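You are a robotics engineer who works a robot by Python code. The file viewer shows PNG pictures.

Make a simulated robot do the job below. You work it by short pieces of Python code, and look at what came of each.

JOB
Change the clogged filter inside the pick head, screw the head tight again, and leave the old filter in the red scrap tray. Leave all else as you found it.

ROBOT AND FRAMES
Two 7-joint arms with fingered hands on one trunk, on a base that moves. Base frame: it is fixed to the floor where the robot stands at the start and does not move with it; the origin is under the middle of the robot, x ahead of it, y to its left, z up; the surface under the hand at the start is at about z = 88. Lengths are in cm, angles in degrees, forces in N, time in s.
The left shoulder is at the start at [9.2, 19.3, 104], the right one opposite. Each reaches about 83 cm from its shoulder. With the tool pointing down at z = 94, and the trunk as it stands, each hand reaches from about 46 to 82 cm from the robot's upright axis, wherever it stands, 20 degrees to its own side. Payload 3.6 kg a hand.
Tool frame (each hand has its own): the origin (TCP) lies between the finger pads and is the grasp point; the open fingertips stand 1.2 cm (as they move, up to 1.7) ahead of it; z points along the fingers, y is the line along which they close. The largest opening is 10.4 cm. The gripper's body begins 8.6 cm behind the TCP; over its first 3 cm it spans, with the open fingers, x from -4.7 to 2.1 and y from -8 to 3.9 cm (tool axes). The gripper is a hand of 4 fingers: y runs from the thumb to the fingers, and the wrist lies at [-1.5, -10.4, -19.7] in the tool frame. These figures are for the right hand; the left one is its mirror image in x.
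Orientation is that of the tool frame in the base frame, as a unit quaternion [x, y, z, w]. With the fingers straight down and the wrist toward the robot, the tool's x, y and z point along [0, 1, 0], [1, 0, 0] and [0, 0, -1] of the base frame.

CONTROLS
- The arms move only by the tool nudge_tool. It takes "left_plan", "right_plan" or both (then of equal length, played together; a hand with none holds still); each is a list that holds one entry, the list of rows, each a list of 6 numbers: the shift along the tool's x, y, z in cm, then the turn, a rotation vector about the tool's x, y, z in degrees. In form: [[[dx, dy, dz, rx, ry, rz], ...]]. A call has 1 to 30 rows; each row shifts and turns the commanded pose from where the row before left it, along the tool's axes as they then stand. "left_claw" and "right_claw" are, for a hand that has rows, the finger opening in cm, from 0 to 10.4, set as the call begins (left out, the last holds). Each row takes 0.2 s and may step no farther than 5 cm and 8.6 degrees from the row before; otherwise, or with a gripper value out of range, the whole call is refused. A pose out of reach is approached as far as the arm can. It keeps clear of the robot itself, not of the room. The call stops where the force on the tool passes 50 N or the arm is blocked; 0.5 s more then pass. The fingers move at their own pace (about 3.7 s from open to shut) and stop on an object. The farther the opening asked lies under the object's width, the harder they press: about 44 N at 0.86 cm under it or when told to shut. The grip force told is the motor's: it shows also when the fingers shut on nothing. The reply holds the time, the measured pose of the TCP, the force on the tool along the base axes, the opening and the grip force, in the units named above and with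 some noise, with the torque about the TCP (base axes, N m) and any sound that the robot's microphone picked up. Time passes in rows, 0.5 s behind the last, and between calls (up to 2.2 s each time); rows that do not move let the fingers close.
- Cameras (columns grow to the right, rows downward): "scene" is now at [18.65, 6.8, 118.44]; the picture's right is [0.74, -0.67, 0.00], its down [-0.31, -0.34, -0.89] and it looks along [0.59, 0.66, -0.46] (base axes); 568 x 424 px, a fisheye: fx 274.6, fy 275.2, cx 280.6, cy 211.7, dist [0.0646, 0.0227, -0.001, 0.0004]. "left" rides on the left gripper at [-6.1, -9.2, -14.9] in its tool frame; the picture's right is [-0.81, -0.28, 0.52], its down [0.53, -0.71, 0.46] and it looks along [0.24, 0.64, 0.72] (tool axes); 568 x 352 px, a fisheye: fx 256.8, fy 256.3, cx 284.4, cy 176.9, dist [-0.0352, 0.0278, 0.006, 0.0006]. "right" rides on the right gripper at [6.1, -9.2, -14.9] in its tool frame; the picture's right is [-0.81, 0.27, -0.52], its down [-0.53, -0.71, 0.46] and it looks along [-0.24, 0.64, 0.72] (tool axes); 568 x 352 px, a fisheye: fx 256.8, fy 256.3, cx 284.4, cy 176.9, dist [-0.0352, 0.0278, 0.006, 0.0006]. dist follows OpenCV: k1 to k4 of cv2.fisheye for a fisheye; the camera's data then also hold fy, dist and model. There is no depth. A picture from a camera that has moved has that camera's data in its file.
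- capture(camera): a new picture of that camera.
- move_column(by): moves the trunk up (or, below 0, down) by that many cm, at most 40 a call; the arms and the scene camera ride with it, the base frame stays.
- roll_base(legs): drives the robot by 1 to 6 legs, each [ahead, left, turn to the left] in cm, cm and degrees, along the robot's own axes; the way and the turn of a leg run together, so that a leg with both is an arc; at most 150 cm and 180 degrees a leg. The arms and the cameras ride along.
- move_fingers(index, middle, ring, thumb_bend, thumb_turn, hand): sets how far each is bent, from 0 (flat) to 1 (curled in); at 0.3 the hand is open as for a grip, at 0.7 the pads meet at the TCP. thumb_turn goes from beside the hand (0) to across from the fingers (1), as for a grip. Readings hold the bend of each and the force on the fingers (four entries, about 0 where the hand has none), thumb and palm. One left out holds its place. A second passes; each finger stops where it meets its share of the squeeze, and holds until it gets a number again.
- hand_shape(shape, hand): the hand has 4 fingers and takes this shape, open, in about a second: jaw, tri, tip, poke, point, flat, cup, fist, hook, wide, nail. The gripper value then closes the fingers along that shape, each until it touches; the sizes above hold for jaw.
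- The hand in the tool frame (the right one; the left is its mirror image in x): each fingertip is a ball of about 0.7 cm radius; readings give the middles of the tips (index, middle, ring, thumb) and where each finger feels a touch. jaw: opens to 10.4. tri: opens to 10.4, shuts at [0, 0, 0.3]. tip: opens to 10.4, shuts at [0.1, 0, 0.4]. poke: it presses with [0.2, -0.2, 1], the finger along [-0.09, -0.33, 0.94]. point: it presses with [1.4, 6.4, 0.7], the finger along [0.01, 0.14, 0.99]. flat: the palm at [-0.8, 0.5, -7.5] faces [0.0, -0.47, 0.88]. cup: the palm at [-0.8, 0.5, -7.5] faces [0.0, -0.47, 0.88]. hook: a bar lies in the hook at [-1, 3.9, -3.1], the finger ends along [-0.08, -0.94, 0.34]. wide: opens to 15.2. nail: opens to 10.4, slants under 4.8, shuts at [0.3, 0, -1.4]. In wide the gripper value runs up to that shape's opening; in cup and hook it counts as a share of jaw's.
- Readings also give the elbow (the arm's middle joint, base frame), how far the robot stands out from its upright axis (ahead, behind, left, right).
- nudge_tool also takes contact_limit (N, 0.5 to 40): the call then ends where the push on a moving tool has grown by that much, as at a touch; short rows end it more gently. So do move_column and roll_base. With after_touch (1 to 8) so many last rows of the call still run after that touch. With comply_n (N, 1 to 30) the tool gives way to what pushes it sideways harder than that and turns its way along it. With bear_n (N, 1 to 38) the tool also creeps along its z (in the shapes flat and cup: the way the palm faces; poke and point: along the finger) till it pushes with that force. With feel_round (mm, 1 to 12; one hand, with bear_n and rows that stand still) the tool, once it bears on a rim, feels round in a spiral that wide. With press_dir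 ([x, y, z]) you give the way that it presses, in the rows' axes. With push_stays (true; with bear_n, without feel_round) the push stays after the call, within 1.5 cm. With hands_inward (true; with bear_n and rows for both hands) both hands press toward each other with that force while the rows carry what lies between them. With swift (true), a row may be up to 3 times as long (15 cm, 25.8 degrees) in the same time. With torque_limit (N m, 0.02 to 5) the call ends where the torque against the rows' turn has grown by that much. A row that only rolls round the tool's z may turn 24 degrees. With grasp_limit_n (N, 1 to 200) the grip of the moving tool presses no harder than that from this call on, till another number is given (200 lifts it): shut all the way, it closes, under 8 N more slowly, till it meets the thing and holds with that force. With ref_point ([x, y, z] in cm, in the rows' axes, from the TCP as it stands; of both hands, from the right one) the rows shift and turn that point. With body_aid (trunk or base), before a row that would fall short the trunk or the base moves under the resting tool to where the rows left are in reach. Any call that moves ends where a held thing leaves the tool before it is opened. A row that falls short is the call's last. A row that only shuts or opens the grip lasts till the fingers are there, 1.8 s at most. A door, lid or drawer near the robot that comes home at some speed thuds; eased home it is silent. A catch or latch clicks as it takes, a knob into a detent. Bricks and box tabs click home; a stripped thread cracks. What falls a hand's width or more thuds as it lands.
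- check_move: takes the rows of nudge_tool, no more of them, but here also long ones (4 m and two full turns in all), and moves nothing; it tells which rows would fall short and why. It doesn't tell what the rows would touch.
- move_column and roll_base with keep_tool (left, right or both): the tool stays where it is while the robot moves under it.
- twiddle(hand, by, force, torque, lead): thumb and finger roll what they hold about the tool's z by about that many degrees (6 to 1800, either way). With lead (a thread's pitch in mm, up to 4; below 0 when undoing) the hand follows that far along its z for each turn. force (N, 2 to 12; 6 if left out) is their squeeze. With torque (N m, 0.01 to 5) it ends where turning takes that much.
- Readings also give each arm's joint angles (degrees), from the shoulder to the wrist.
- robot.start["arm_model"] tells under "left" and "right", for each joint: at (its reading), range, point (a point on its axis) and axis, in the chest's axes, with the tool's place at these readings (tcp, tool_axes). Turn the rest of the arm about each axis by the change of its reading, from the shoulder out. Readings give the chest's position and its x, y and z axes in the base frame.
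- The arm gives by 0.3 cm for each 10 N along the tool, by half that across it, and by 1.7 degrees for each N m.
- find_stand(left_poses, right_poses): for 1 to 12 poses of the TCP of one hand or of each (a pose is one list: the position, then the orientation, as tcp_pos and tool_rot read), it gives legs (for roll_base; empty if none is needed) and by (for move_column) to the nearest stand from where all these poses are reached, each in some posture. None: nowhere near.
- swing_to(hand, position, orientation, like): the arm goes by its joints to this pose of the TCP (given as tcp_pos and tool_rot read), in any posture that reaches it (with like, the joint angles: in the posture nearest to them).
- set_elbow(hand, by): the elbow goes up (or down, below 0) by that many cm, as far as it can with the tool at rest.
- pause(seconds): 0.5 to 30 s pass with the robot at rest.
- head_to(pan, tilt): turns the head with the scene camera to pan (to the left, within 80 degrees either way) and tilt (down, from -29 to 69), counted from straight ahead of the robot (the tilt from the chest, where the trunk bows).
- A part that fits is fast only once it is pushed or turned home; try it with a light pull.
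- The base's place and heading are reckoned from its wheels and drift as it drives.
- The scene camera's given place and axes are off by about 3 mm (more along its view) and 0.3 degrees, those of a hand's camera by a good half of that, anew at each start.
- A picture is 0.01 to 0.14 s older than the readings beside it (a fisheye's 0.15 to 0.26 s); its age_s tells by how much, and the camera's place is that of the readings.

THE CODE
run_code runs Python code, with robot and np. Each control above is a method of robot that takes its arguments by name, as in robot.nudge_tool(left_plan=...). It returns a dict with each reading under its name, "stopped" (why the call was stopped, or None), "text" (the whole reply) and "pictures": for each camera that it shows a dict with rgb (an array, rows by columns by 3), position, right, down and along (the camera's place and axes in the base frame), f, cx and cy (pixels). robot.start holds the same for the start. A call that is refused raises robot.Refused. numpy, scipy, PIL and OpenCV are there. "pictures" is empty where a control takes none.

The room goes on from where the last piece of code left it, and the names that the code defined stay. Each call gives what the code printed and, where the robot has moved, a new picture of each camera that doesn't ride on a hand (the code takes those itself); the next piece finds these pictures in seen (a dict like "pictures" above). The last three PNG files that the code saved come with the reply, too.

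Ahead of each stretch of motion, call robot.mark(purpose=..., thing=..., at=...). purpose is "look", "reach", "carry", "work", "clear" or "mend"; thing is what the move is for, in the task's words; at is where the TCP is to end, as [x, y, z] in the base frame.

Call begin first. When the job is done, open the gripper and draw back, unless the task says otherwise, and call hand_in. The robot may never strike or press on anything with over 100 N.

Request:
begin()

```text
The code runs in /workdir/runs/start0.
t: 0.0
left_tcp_pos: [35.29, 41.64, 108.68]
left_tool_rot: [0.707, 0.707, 0.0, 0.0]
left_wrist_force: [-0.6, 0.1, -0.5]
left_wrist_torque: [-0.03, 0.0, -0.03]
left_opening: 10.37
left_grasp_force: 0.1
left_shape: jaw
left_bend: [0.3, 0.3, 0.3, 0.3, 0.97]
left_finger forces: [0.0, 0.1, 0.0, 0.0, 0.1, 0.0]
left_fingertips: [[-0.59, 5.83, 0.32], [1.07, 5.89, 0.42], [2.75, 6.04, -0.03], [0.01, -5.81, 0.17]]
left_joint angles: [8.1, 86.3, 85.2, 114.5, 97.3, -109.3, 22.0]
left_elbow: [9.77, 50.8, 104.7]
right_tcp_pos: [41.86, 2.34, 110.85]
right_tool_rot: [0.707, 0.707, 0.001, 0.0]
right_wrist_force: [-0.2, 0.3, -0.1]
right_wrist_torque: [-0.01, 0.01, 0.0]
right_opening: 10.36
right_grasp_force: 0.1
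right_shape: jaw
right_bend: [0.3, 0.3, 0.3, 0.3, 0.97]
right_finger forces: [0.0, 0.0, 0.1, 0.0, 0.0, 0.0]
right_fingertips: [[0.57, 5.84, 0.26], [-1.13, 5.79, 0.38], [-2.7, 5.93, 0.04], [0.02, -5.81, 0.21]]
right_joint angles: [152.3, 15.8, -63.8, 108.0, -93.0, 115.2, -90.8]
right_elbow: [36.28, -25.25, 118.92]
trunk travel left (down, up): [-26.8, 26.8]
robot x, y, heading: [-0.31, -0.1, 0.1]
stands out: [49.5, 28.9, 56.6, 31.7]
chest position: [7.62, -0.03, 105.16]
chest axes: [[0.8108, 0.0, -0.5853], [0.0, 1.0, 0.0], [0.5853, 0.0, 0.8108]]
head pan, tilt: [48.0, 27.3]
at 0 s; pictures: scene
```

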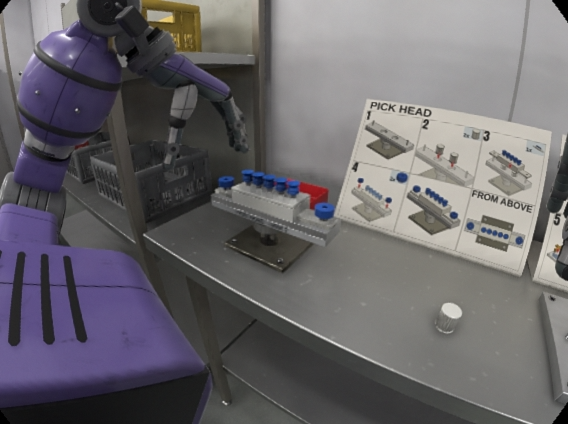

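```python
import cv2, PIL.Image as I
print(robot.start.keys())
def save(p,name,sc=2,crop=None):
    im=p['rgb']
    if crop: im=im[crop[1]:crop[3],crop[0]:crop[2]]
    im=cv2.resize(im,None,fx=sc,fy=sc,interpolation=cv2.INTER_CUBIC)
    I.fromarray(im).save(name)
r=robot.capture(camera='scene');p=r['pictures']['scene'];print({k:v for k,v in p.items() if k!='rgb'})
save(p,'a.png',5,(330,85,568,290))
save(p,'b.png',6,(190,150,360,290))
pl=robot.capture(camera='left')['pictures']['left']
pr=robot.capture(camera='right')['pictures']['right']
I.fromarray(cv2.resize(np.vstack([pl['rgb'],pr['rgb']]),None,fx=2,fy=2)).save('c.png')
print(robot.start['arm_model'])
```

```text
dict_keys(['stopped', 'text', 't', 'left_tcp_pos', 'left_tool_rot', 'left_wrist_force', 'left_wrist_torque', 'left_opening', 'left_grasp_force', 'left_shape', 'left_bend', 'left_finger forces', 'left_fingertips', 'left_joint angles', 'left_elbow', 'right_tcp_pos', 'right_tool_rot', 'right_wrist_force', 'right_wrist_torque', 'right_opening', 'right_grasp_force', 'right_shape', 'right_bend', 'right_finger forces', 'right_fingertips', 'right_joint angles', 'right_elbow', 'trunk travel left (down, up)', 'robot x, y, heading', 'stands out', 'chest position', 'chest axes', 'head pan, tilt', 'pictures', 'arm_model'])
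{'position': array([ 18.65,   6.8 , 118.44]), 'right': array([ 0.7434, -0.6689,  0.    ]), 'down': array([-0.3065, -0.3406, -0.8888]), 'along': array([ 0.5945,  0.6607, -0.4582]), 'f': 274.6, 'cx': 280.6, 'cy': 211.7, 'fy': 275.2, 'dist': array([ 0.0646,  0.0227, -0.001 ,  0.0004]), 'model': 'fisheye', 'age_s': 0.181}
{'left': {'at': [8.13, 86.27, 85.24, 114.51, 97.29, -109.27, 22.04], 'range': [[-66.0, 170.0], [-23.0, 147.0], [-147.0, 147.0], [2.0, 144.0], [-164.0, 164.0], [-115.0, 115.0], [-172.0, 172.0]], 'point': [[2.0, 12.46, 0.0], [2.0, 19.26, 0.0], [2.09, 28.6, -0.6], [2.12, 50.58, 0.89], [1.55, 50.04, 10.53], [0.43, 43.09, 28.8], [5.68, 43.09, 27.18]], 'axis': [[0.0, -1.0, 0.0], [0.99, 0.0, 0.1414], [-0.0092, -0.9979, 0.0645], [0.9982, -0.0054, 0.0589], [0.057, 0.3549, -0.9332], [-0.1109, -0.9267, -0.3592], [-0.9554, -0.0001, 0.2953]], 'slides': [False, False, False, False, False, False, False], 'tcp': [20.44, 41.6, 18.92], 'tool_axes': [[0.0001, 1.0, 0.0007], [0.8108, -0.0005, 0.5853], [0.5853, 0.0005, -0.8108]]}, 'right': {'at': [152.33, 15.8, -63.75, 107.97, -92.96, 115.16, -90.83], 'range': [[-66.0, 170.0], [-23.0, 147.0], [-147.0, 147.0], [2.0, 144.0], [-164.0, 164.0], [-115.0, 115.0], [-172.0, 172.0]], 'point': [[2.0, -12.46, 0.0], [2.0, -19.26, 0.0], [6.18, -21.81, 7.98], [15.13, -25.24, 27.82], [12.41, -16.88, 31.83], [4.53, 0.84, 34.54], [9.78, 0.84, 32.92]], 'axis': [[0.0, -1.0, 0.0], [0.8856, 0.0, -0.4644], [0.4469, -0.2723, 0.8521], [-0.8502, -0.4255, 0.3099], [-0.4025, 0.9049, 0.1382], [-0.2949, 0.0148, -0.9554], [0.9555, 0.0002, -0.2949]], 'slides': [False, False, False, False, False, False, False], 'tcp': [24.55, 2.35, 24.67], 'tool_axes': [[-0.0001, 1.0, 0.0003], [0.8106, -0.0001, 0.5856], [0.5856, 0.0003, -0.8106]]}}
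at 0 s; pictures: a.png, b.png, c.png
```

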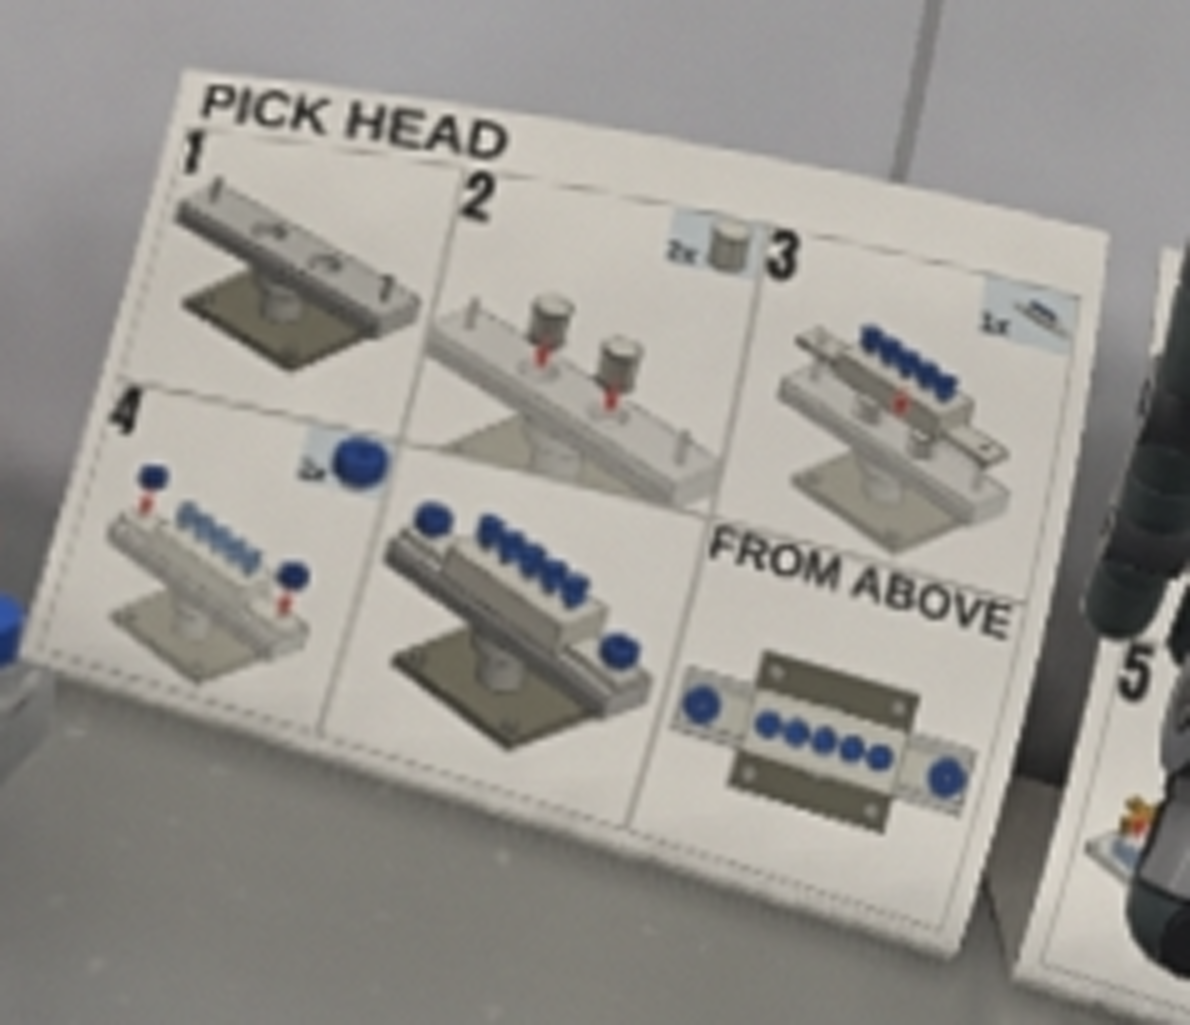

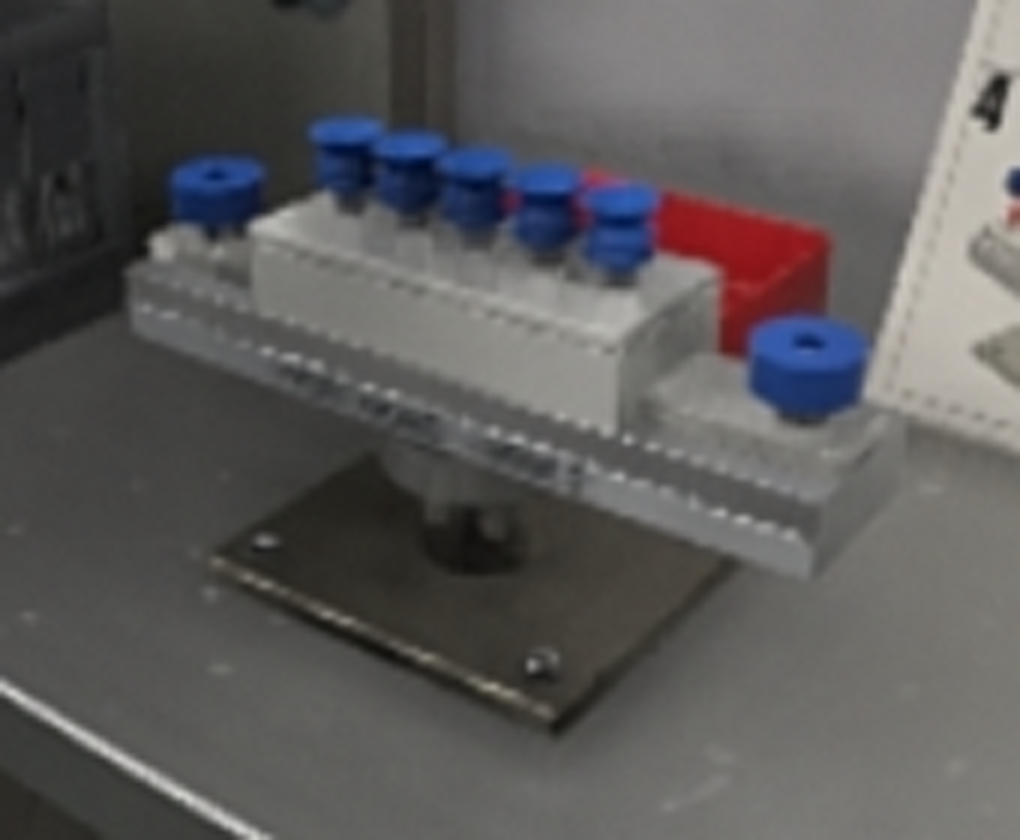

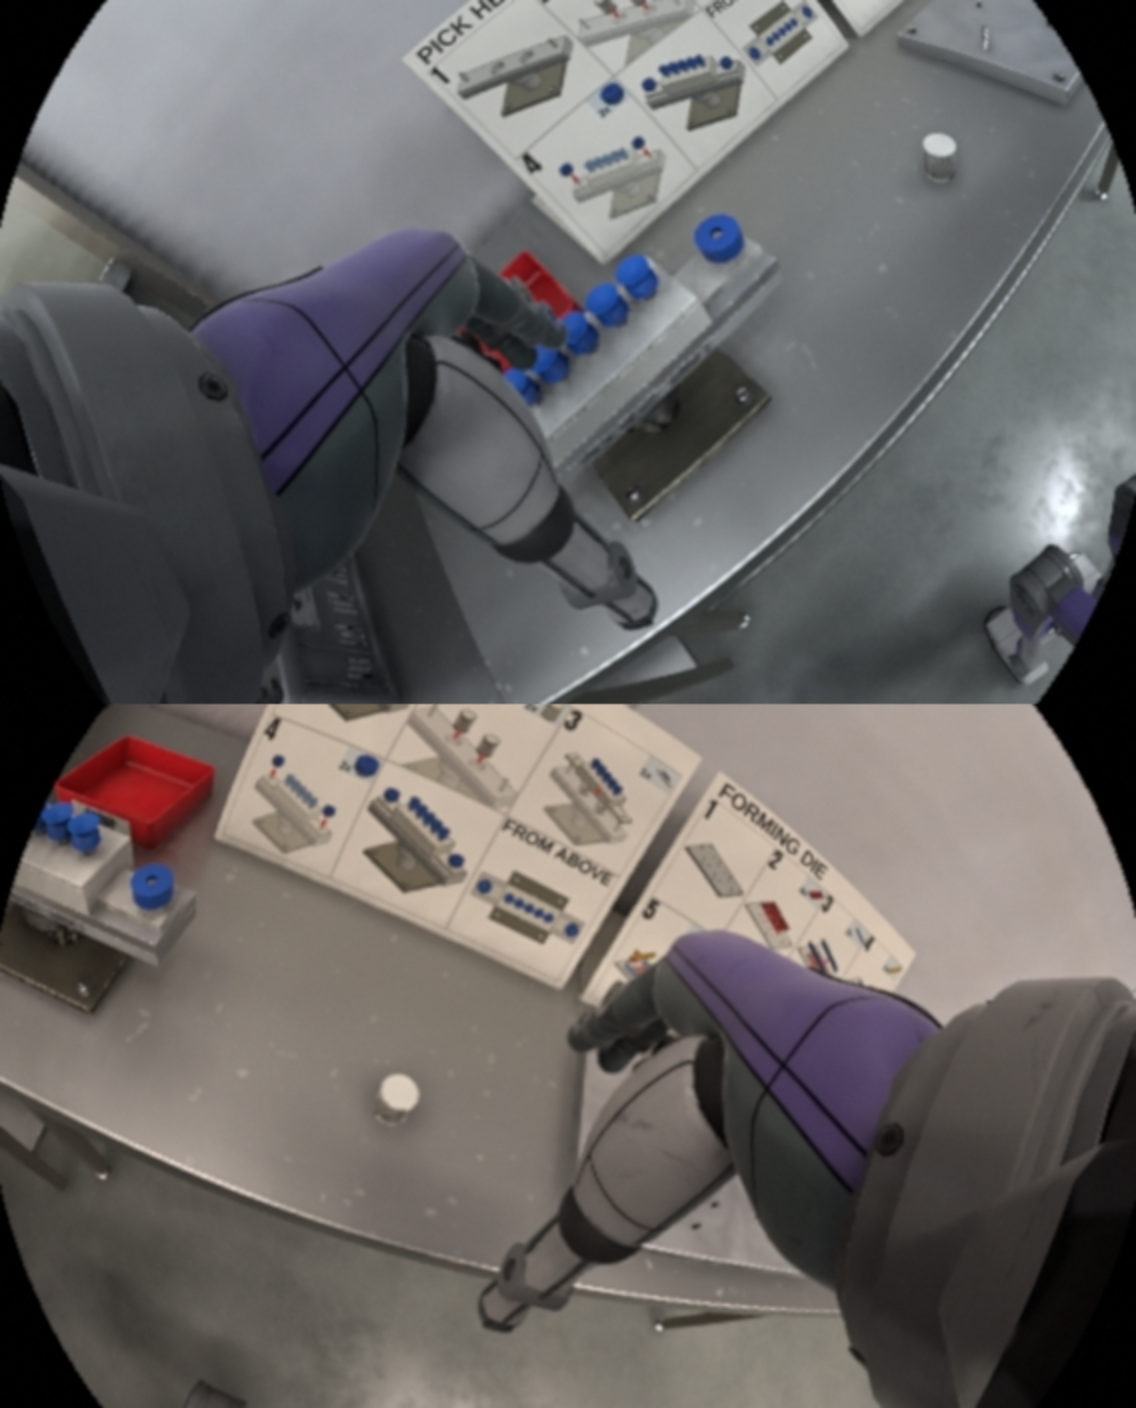

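```python
from scipy.spatial.transform import Rotation as R
np.set_printoptions(precision=2,suppress=True,linewidth=150)
def ray(p,u,v):
    K=np.array([[p['f'],0,p['cx']],[0,p['fy'],p['cy']],[0,0,1]])
    xd=(u-p['cx'])/p['f'];yd=(v-p['cy'])/p['fy'];td=np.hypot(xd,yd);t=td;k=p['dist']
    for i in range(30):
        g=t*(1+k[0]*t**2+k[1]*t**4+k[2]*t**6+k[3]*t**8)-td
        t-=g/(1+3*k[0]*t**2+5*k[1]*t**4+7*k[2]*t**6+9*k[3]*t**8)
    s=np.sin(t)/max(td,1e-9)
    d=np.array(p['right'])*xd*s+np.array(p['down'])*yd*s+np.array(p['along'])*np.cos(t)
    return np.array(p['position'],float),d/np.linalg.norm(d)
def proj(p,X):
    X=np.atleast_2d(np.array(X,float))-p['position']
    x=X@p['right'];y=X@p['down'];z=X@p['along'];r=np.hypot(x,y);t=np.arctan2(r,z);k=p['dist']
    td=t*(1+k[0]*t**2+k[1]*t**4+k[2]*t**6+k[3]*t**8)
    return np.stack([p['cx']+p['f']*td*x/r,p['cy']+p['fy']*td*y/r],1)
def onz(p,u,v,z):
    o,d=ray(p,u,v);return o+d*(z-o[2])/d[2]
def tri(*obs):
    A=np.zeros((3,3));b=np.zeros(3);rs=[ray(*o) for o in obs]
    for o,d in rs:
        M=np.eye(3)-np.outer(d,d);A+=M;b+=M@o
    X=np.linalg.solve(A,b)
    return X,np.array([np.linalg.norm(np.cross(X-o,d)) for o,d in rs])
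def avg(cam,n=8):
    ps=[robot.capture(camera=cam)['pictures'][cam] for i in range(n)]
    q=dict(ps[-1]);q['rgb']=np.mean([x['rgb'].astype(float) for x in ps],0).round().astype(np.uint8)
    for k in ['position','right','down','along']: q[k]=np.mean([x[k] for x in ps],0)
    return q
def zoom(p,name,crop,sc=8,grid=10,pts=None,gain=1.0):
    x0,y0,x1,y1=crop
    im=cv2.resize(np.clip(p['rgb'][y0:y1,x0:x1]*gain,0,255).astype(np.uint8),None,fx=sc,fy=sc,interpolation=cv2.INTER_CUBIC).copy()
    if grid:
        for x in range((x0//grid+1)*grid,x1,grid):
            X=int((x-x0+.5)*sc);cv2.line(im,(X,0),(X,8),(255,255,0),1);cv2.putText(im,str(x),(X-12,20),0,.4,(255,255,0),1)
            for y in range((y0//grid+1)*grid,y1,grid):
                cv2.circle(im,(X,int((y-y0+.5)*sc)),1,(255,255,0),-1)
        for y in range((y0//grid+1)*grid,y1,grid):
            Y=int((y-y0+.5)*sc);cv2.putText(im,str(y),(0,Y+4),0,.4,(255,255,0),1)
    if pts is not None:
        for u,v in proj(p,pts):
            cv2.circle(im,(int((u-x0+.5)*sc),int((v-y0+.5)*sc)),1,(0,255,0),-1)
    I.fromarray(im).save(name)
S0=avg('scene');L0=avg('left');R0=avg('right')
zoom(S0,'a.png',(200,160,350,280),8)
zoom(L0,'b.png',(240,95,400,270),7)
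zoom(R0,'c.png',(0,10,130,165),8)
print(robot.capture(camera='scene')['text'])
```

```text
taken
at 0 s; pictures: a.png, b.png, c.png
```

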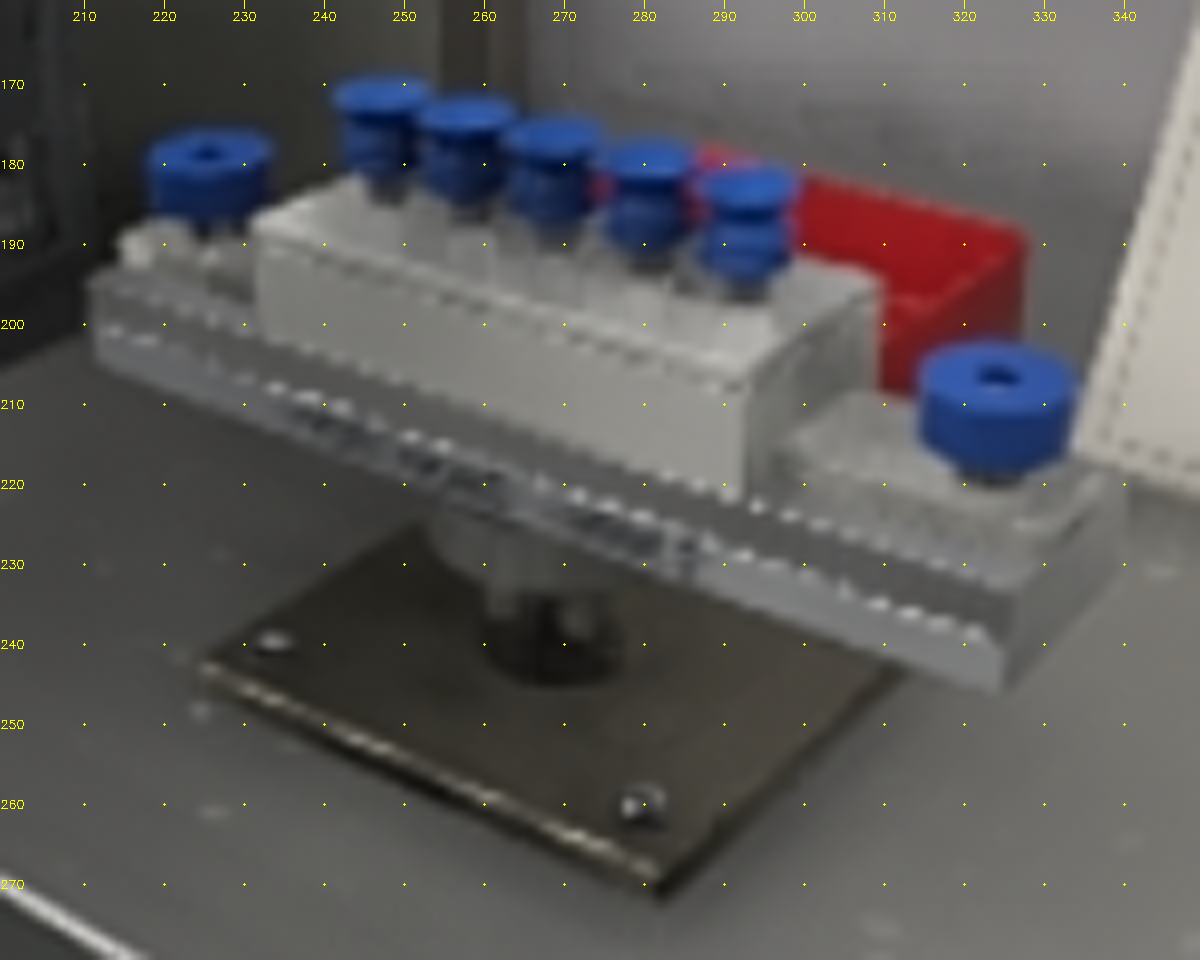

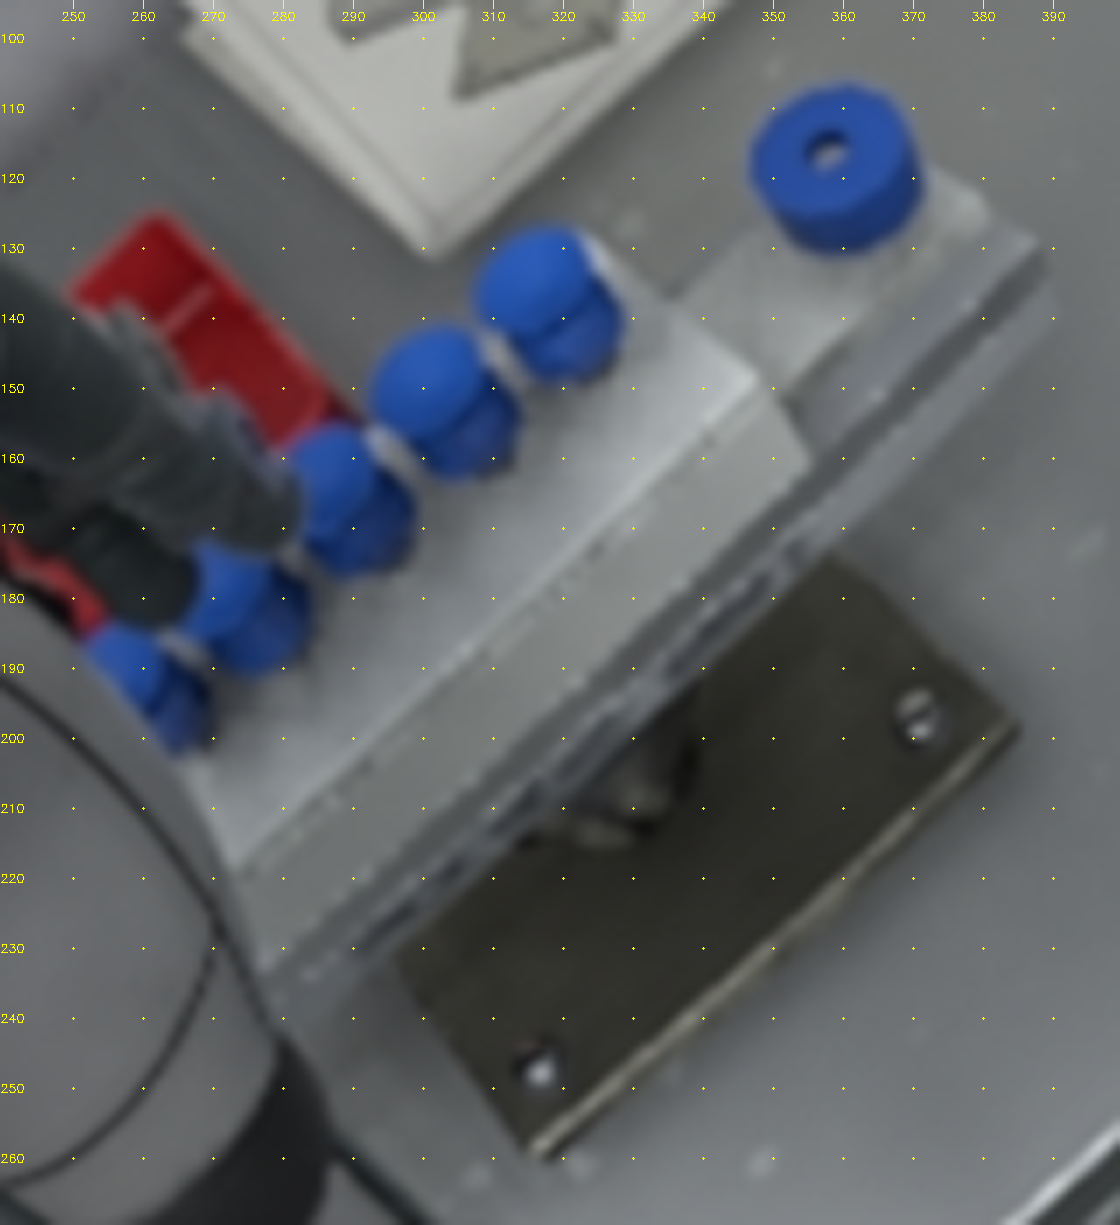

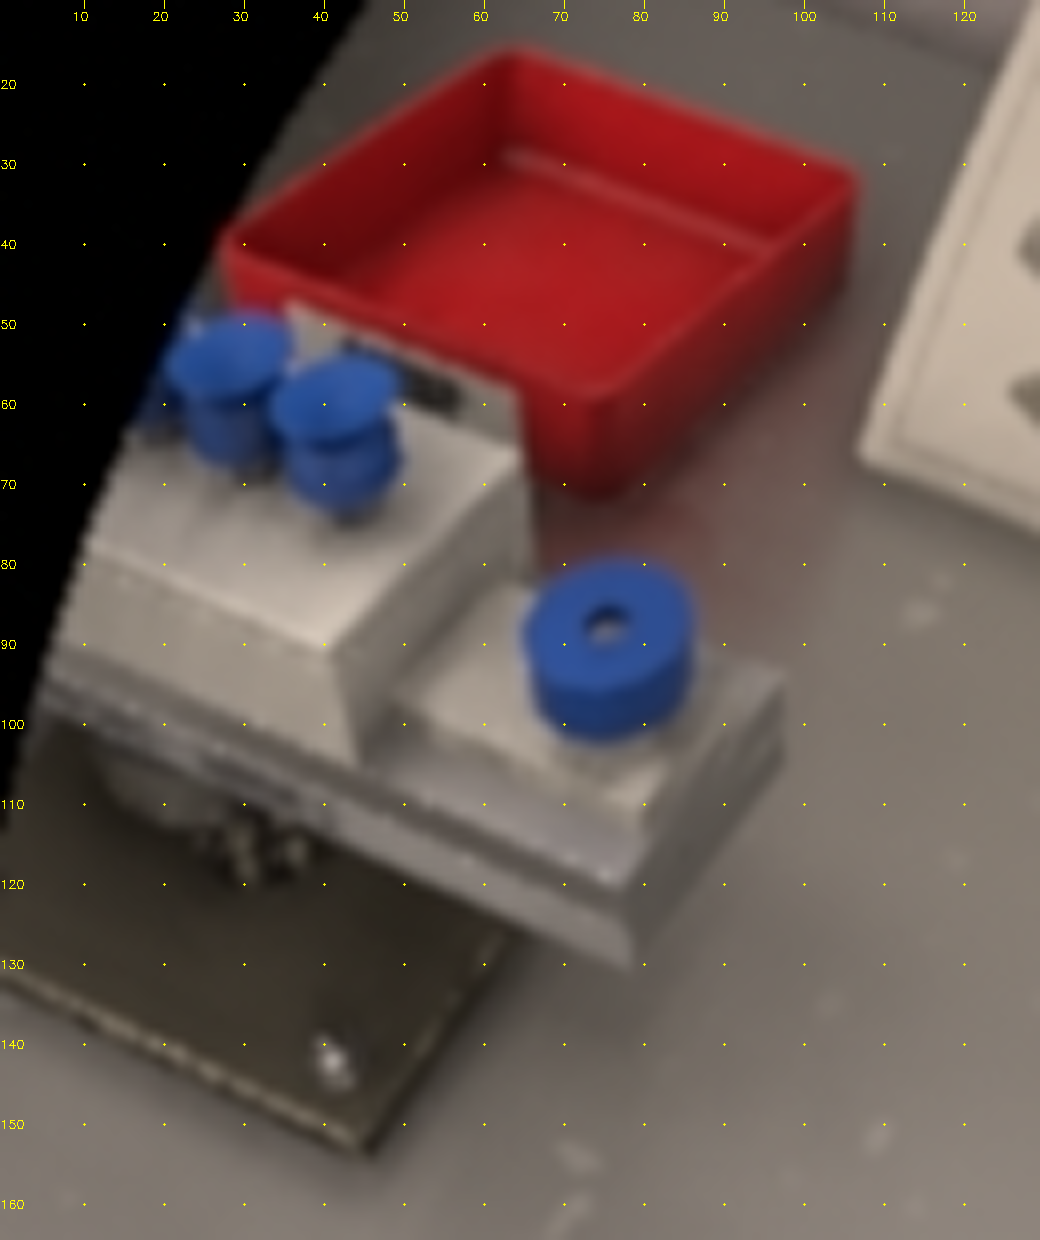

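```python
def T(name,s=None,l=None,r=None):
    o=[(p,*x) for p,x in ((S0,s),(L0,l),(R0,r)) if x]
    X,e=tri(*o);print(name,X,e);return X
nA=T('nutR',(324.2,206.3),(357.7,115.8),(75.5,87.3))
c5=T('cup5',(293,182.6),(315.7,134),(41.5,58.8))
c4=T('cup4',(280.5,179.4),(301,148),(28.3,53.8))
T('cover top near right',(292.5,206),(348,149),(40.5,90.5))
T('cover top far right',(309.5,194.5),None,(64.5,66.5))
T('cover bot near right',(292.5,222),(355.5,161),(44.5,105))
T('cover top near left',(231,187.5),(272.5,218.5))
T('bar top near right',(326,232.5),(388,129),(77,120.5))
T('bar top far right',(340.5,218),None,(97.5,93.5))
T('bar bot near right',(325,246),None,(78.5,130.5))
T('plate near right',(282,268.5),(385,198),(45,151.5))
T('plate near left',(224.5,242.5),(315.5,259))
T('screw R',(279.7,260),(371,197),(41,142))
T('tray far right top',(327.5,189),(262,125),(107,32))
print('nutL',onz(S0,225.7,178.4,nA[2]))
for uv in [(247.3,171.2),(257.7,173.7),(268.7,176.4),(280.5,179.4),(293,182.6)]: print(onz(S0,*uv,c5[2]))
zoom(S0,'a.png',(420,290,480,345),12)
zoom(L0,'b.png',(445,55,500,105),12)
zoom(R0,'c.png',(170,170,225,225),12)
```

```text
nutR [49.54 31.26 99.32] [0.32 0.13 0.25]
cup5 [ 48.23  37.08 102.  ] [0.31 0.12 0.26]
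cup4 [ 47.58  39.45 102.07] [0.32 0.13 0.26]
cover top near right [45.92 34.81 99.26] [0.36 0.15 0.24]
cover top far right [50.49 35.11 99.99] [0.18 0.18]
cover bot near right [45.95 34.79 96.36] [0.38 0.16 0.24]
cover top near left [42.68 46.96 99.72] [0.03 0.03]
bar top near right [47.17 28.66 96.55] [0.34 0.16 0.26]
bar top far right [51.88 29.27 97.3 ] [0.14 0.14]
bar bot near right [46.62 28.03 94.94] [0.23 0.23]
plate near right [42.9  33.87 88.85] [0.32 0.23 0.12]
plate near left [40.1  47.45 88.55] [0.21 0.21]
screw R [43.79 35.53 89.32] [0.37 0.16 0.33]
tray far right top [70.3  46.68 91.79] [0.23 0.14 0.24]
nutL [45.02 52.72 99.32]
[ 46.33  46.79 102.  ]
[ 46.89  44.35 102.  ]
[ 47.43  41.91 102.  ]
[ 47.97  39.41 102.  ]
[ 48.5   36.91 102.  ]
at 0 s; pictures: a.png, b.png, c.png
```

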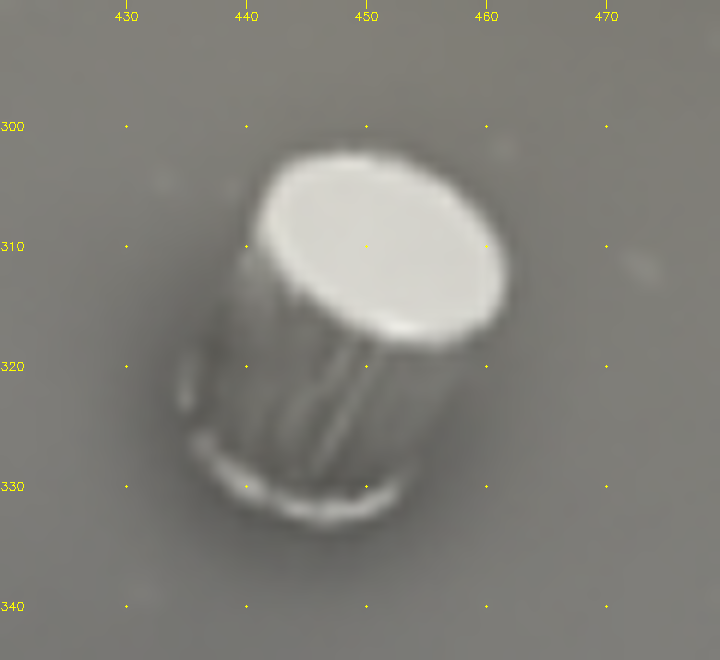

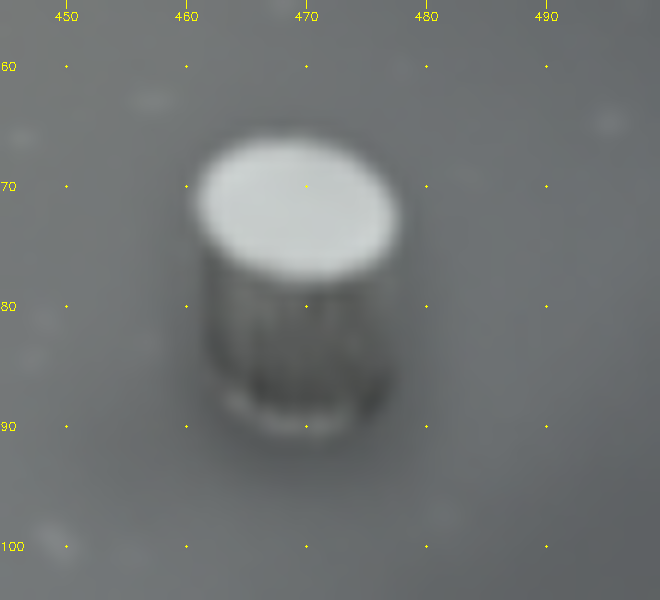

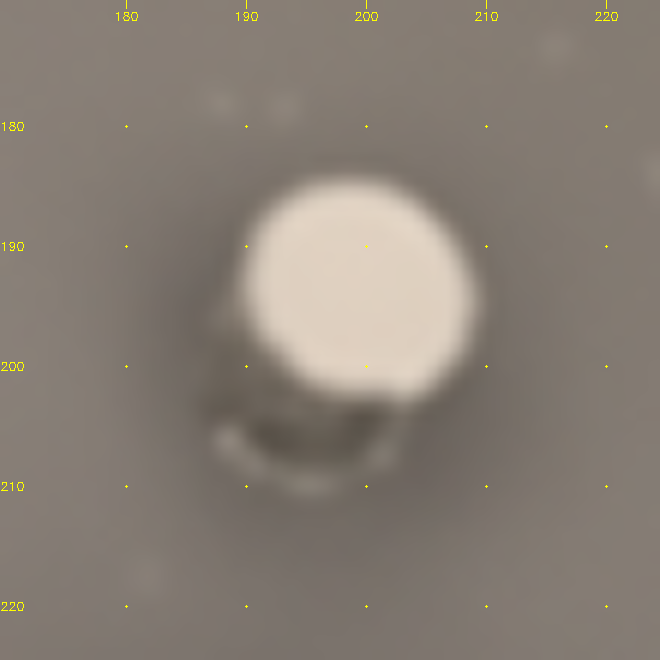

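```python
fN=T('filter top',(451.2,310.2),(469.2,71.7),(199.5,193.7))
for uv in [(143,235),(210,204),(300,333),(400,388),(480,415),(335,219),(521,277),(533,280),(543,296)]: print(uv,onz(S0,*uv,88))
print('tray',[onz(R0,*uv,91.6) for uv in [(27,40),(63,15),(107,32),(75,60)]])
def Rz(yaw): # fingers down, wrist toward the robot when robot heading=yaw
    return R.from_euler('z',yaw,degrees=True)*R.from_quat([0.70710678,0.70710678,0,0])
def pose(p,yaw): return [float(x) for x in p]+[float(x) for x in Rz(yaw).as_quat()]
Lp=[pose((45,52.7,99),12),pose((45,52.7,106),12),pose((47.3,42,98),12),pose((47.3,42,106),12),pose((42,60,89),12)]
Rp=[pose((49.5,31.3,99),12),pose((49.5,31.3,106),12),pose((46.6,45,98),12),pose((46.6,45,106),12),pose((64,51,92),12),pose((fN[0],fN[1],90),12),pose((48,22,89),12)]
print(robot.find_stand(left_poses=Lp,right_poses=Rp))
save(S0,'a.png',2.5);save(L0,'b.png',2.5);save(R0,'c.png',2.5)
```

```text
filter top [51.4   8.31 91.38] [0.23 0.17 0.26]
(143, 235) [28.07 62.69 88.  ]
(210, 204) [47.38 66.26 88.  ]
(300, 333) [36.36 22.59 88.  ]
(400, 388) [38.66  8.33 88.  ]
(480, 415) [41.56 -1.17 88.  ]
(335, 219) [65.07 39.49 88.  ]
(521, 277) [74.36 -1.01 88.  ]
(533, 280) [75.24 -3.5  88.  ]
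(543, 296) [71.24 -5.84 88.  ]
tray [array([56.15, 57.5 , 91.6 ]), array([67.48, 60.2 , 91.6 ]), array([70.17, 46.8 , 91.6 ]), array([58.91, 44.03, 91.6 ])]
{'stopped': None, 'text': 'legs: [[7.5, 45.0, 0.0]]\nby: 20.0', 'legs': [[7.5, 45.0, 0.0]], 'by': 20.0, 'pictures': {}}
at 0 s; pictures: scene, a.png, b.png, c.png
```

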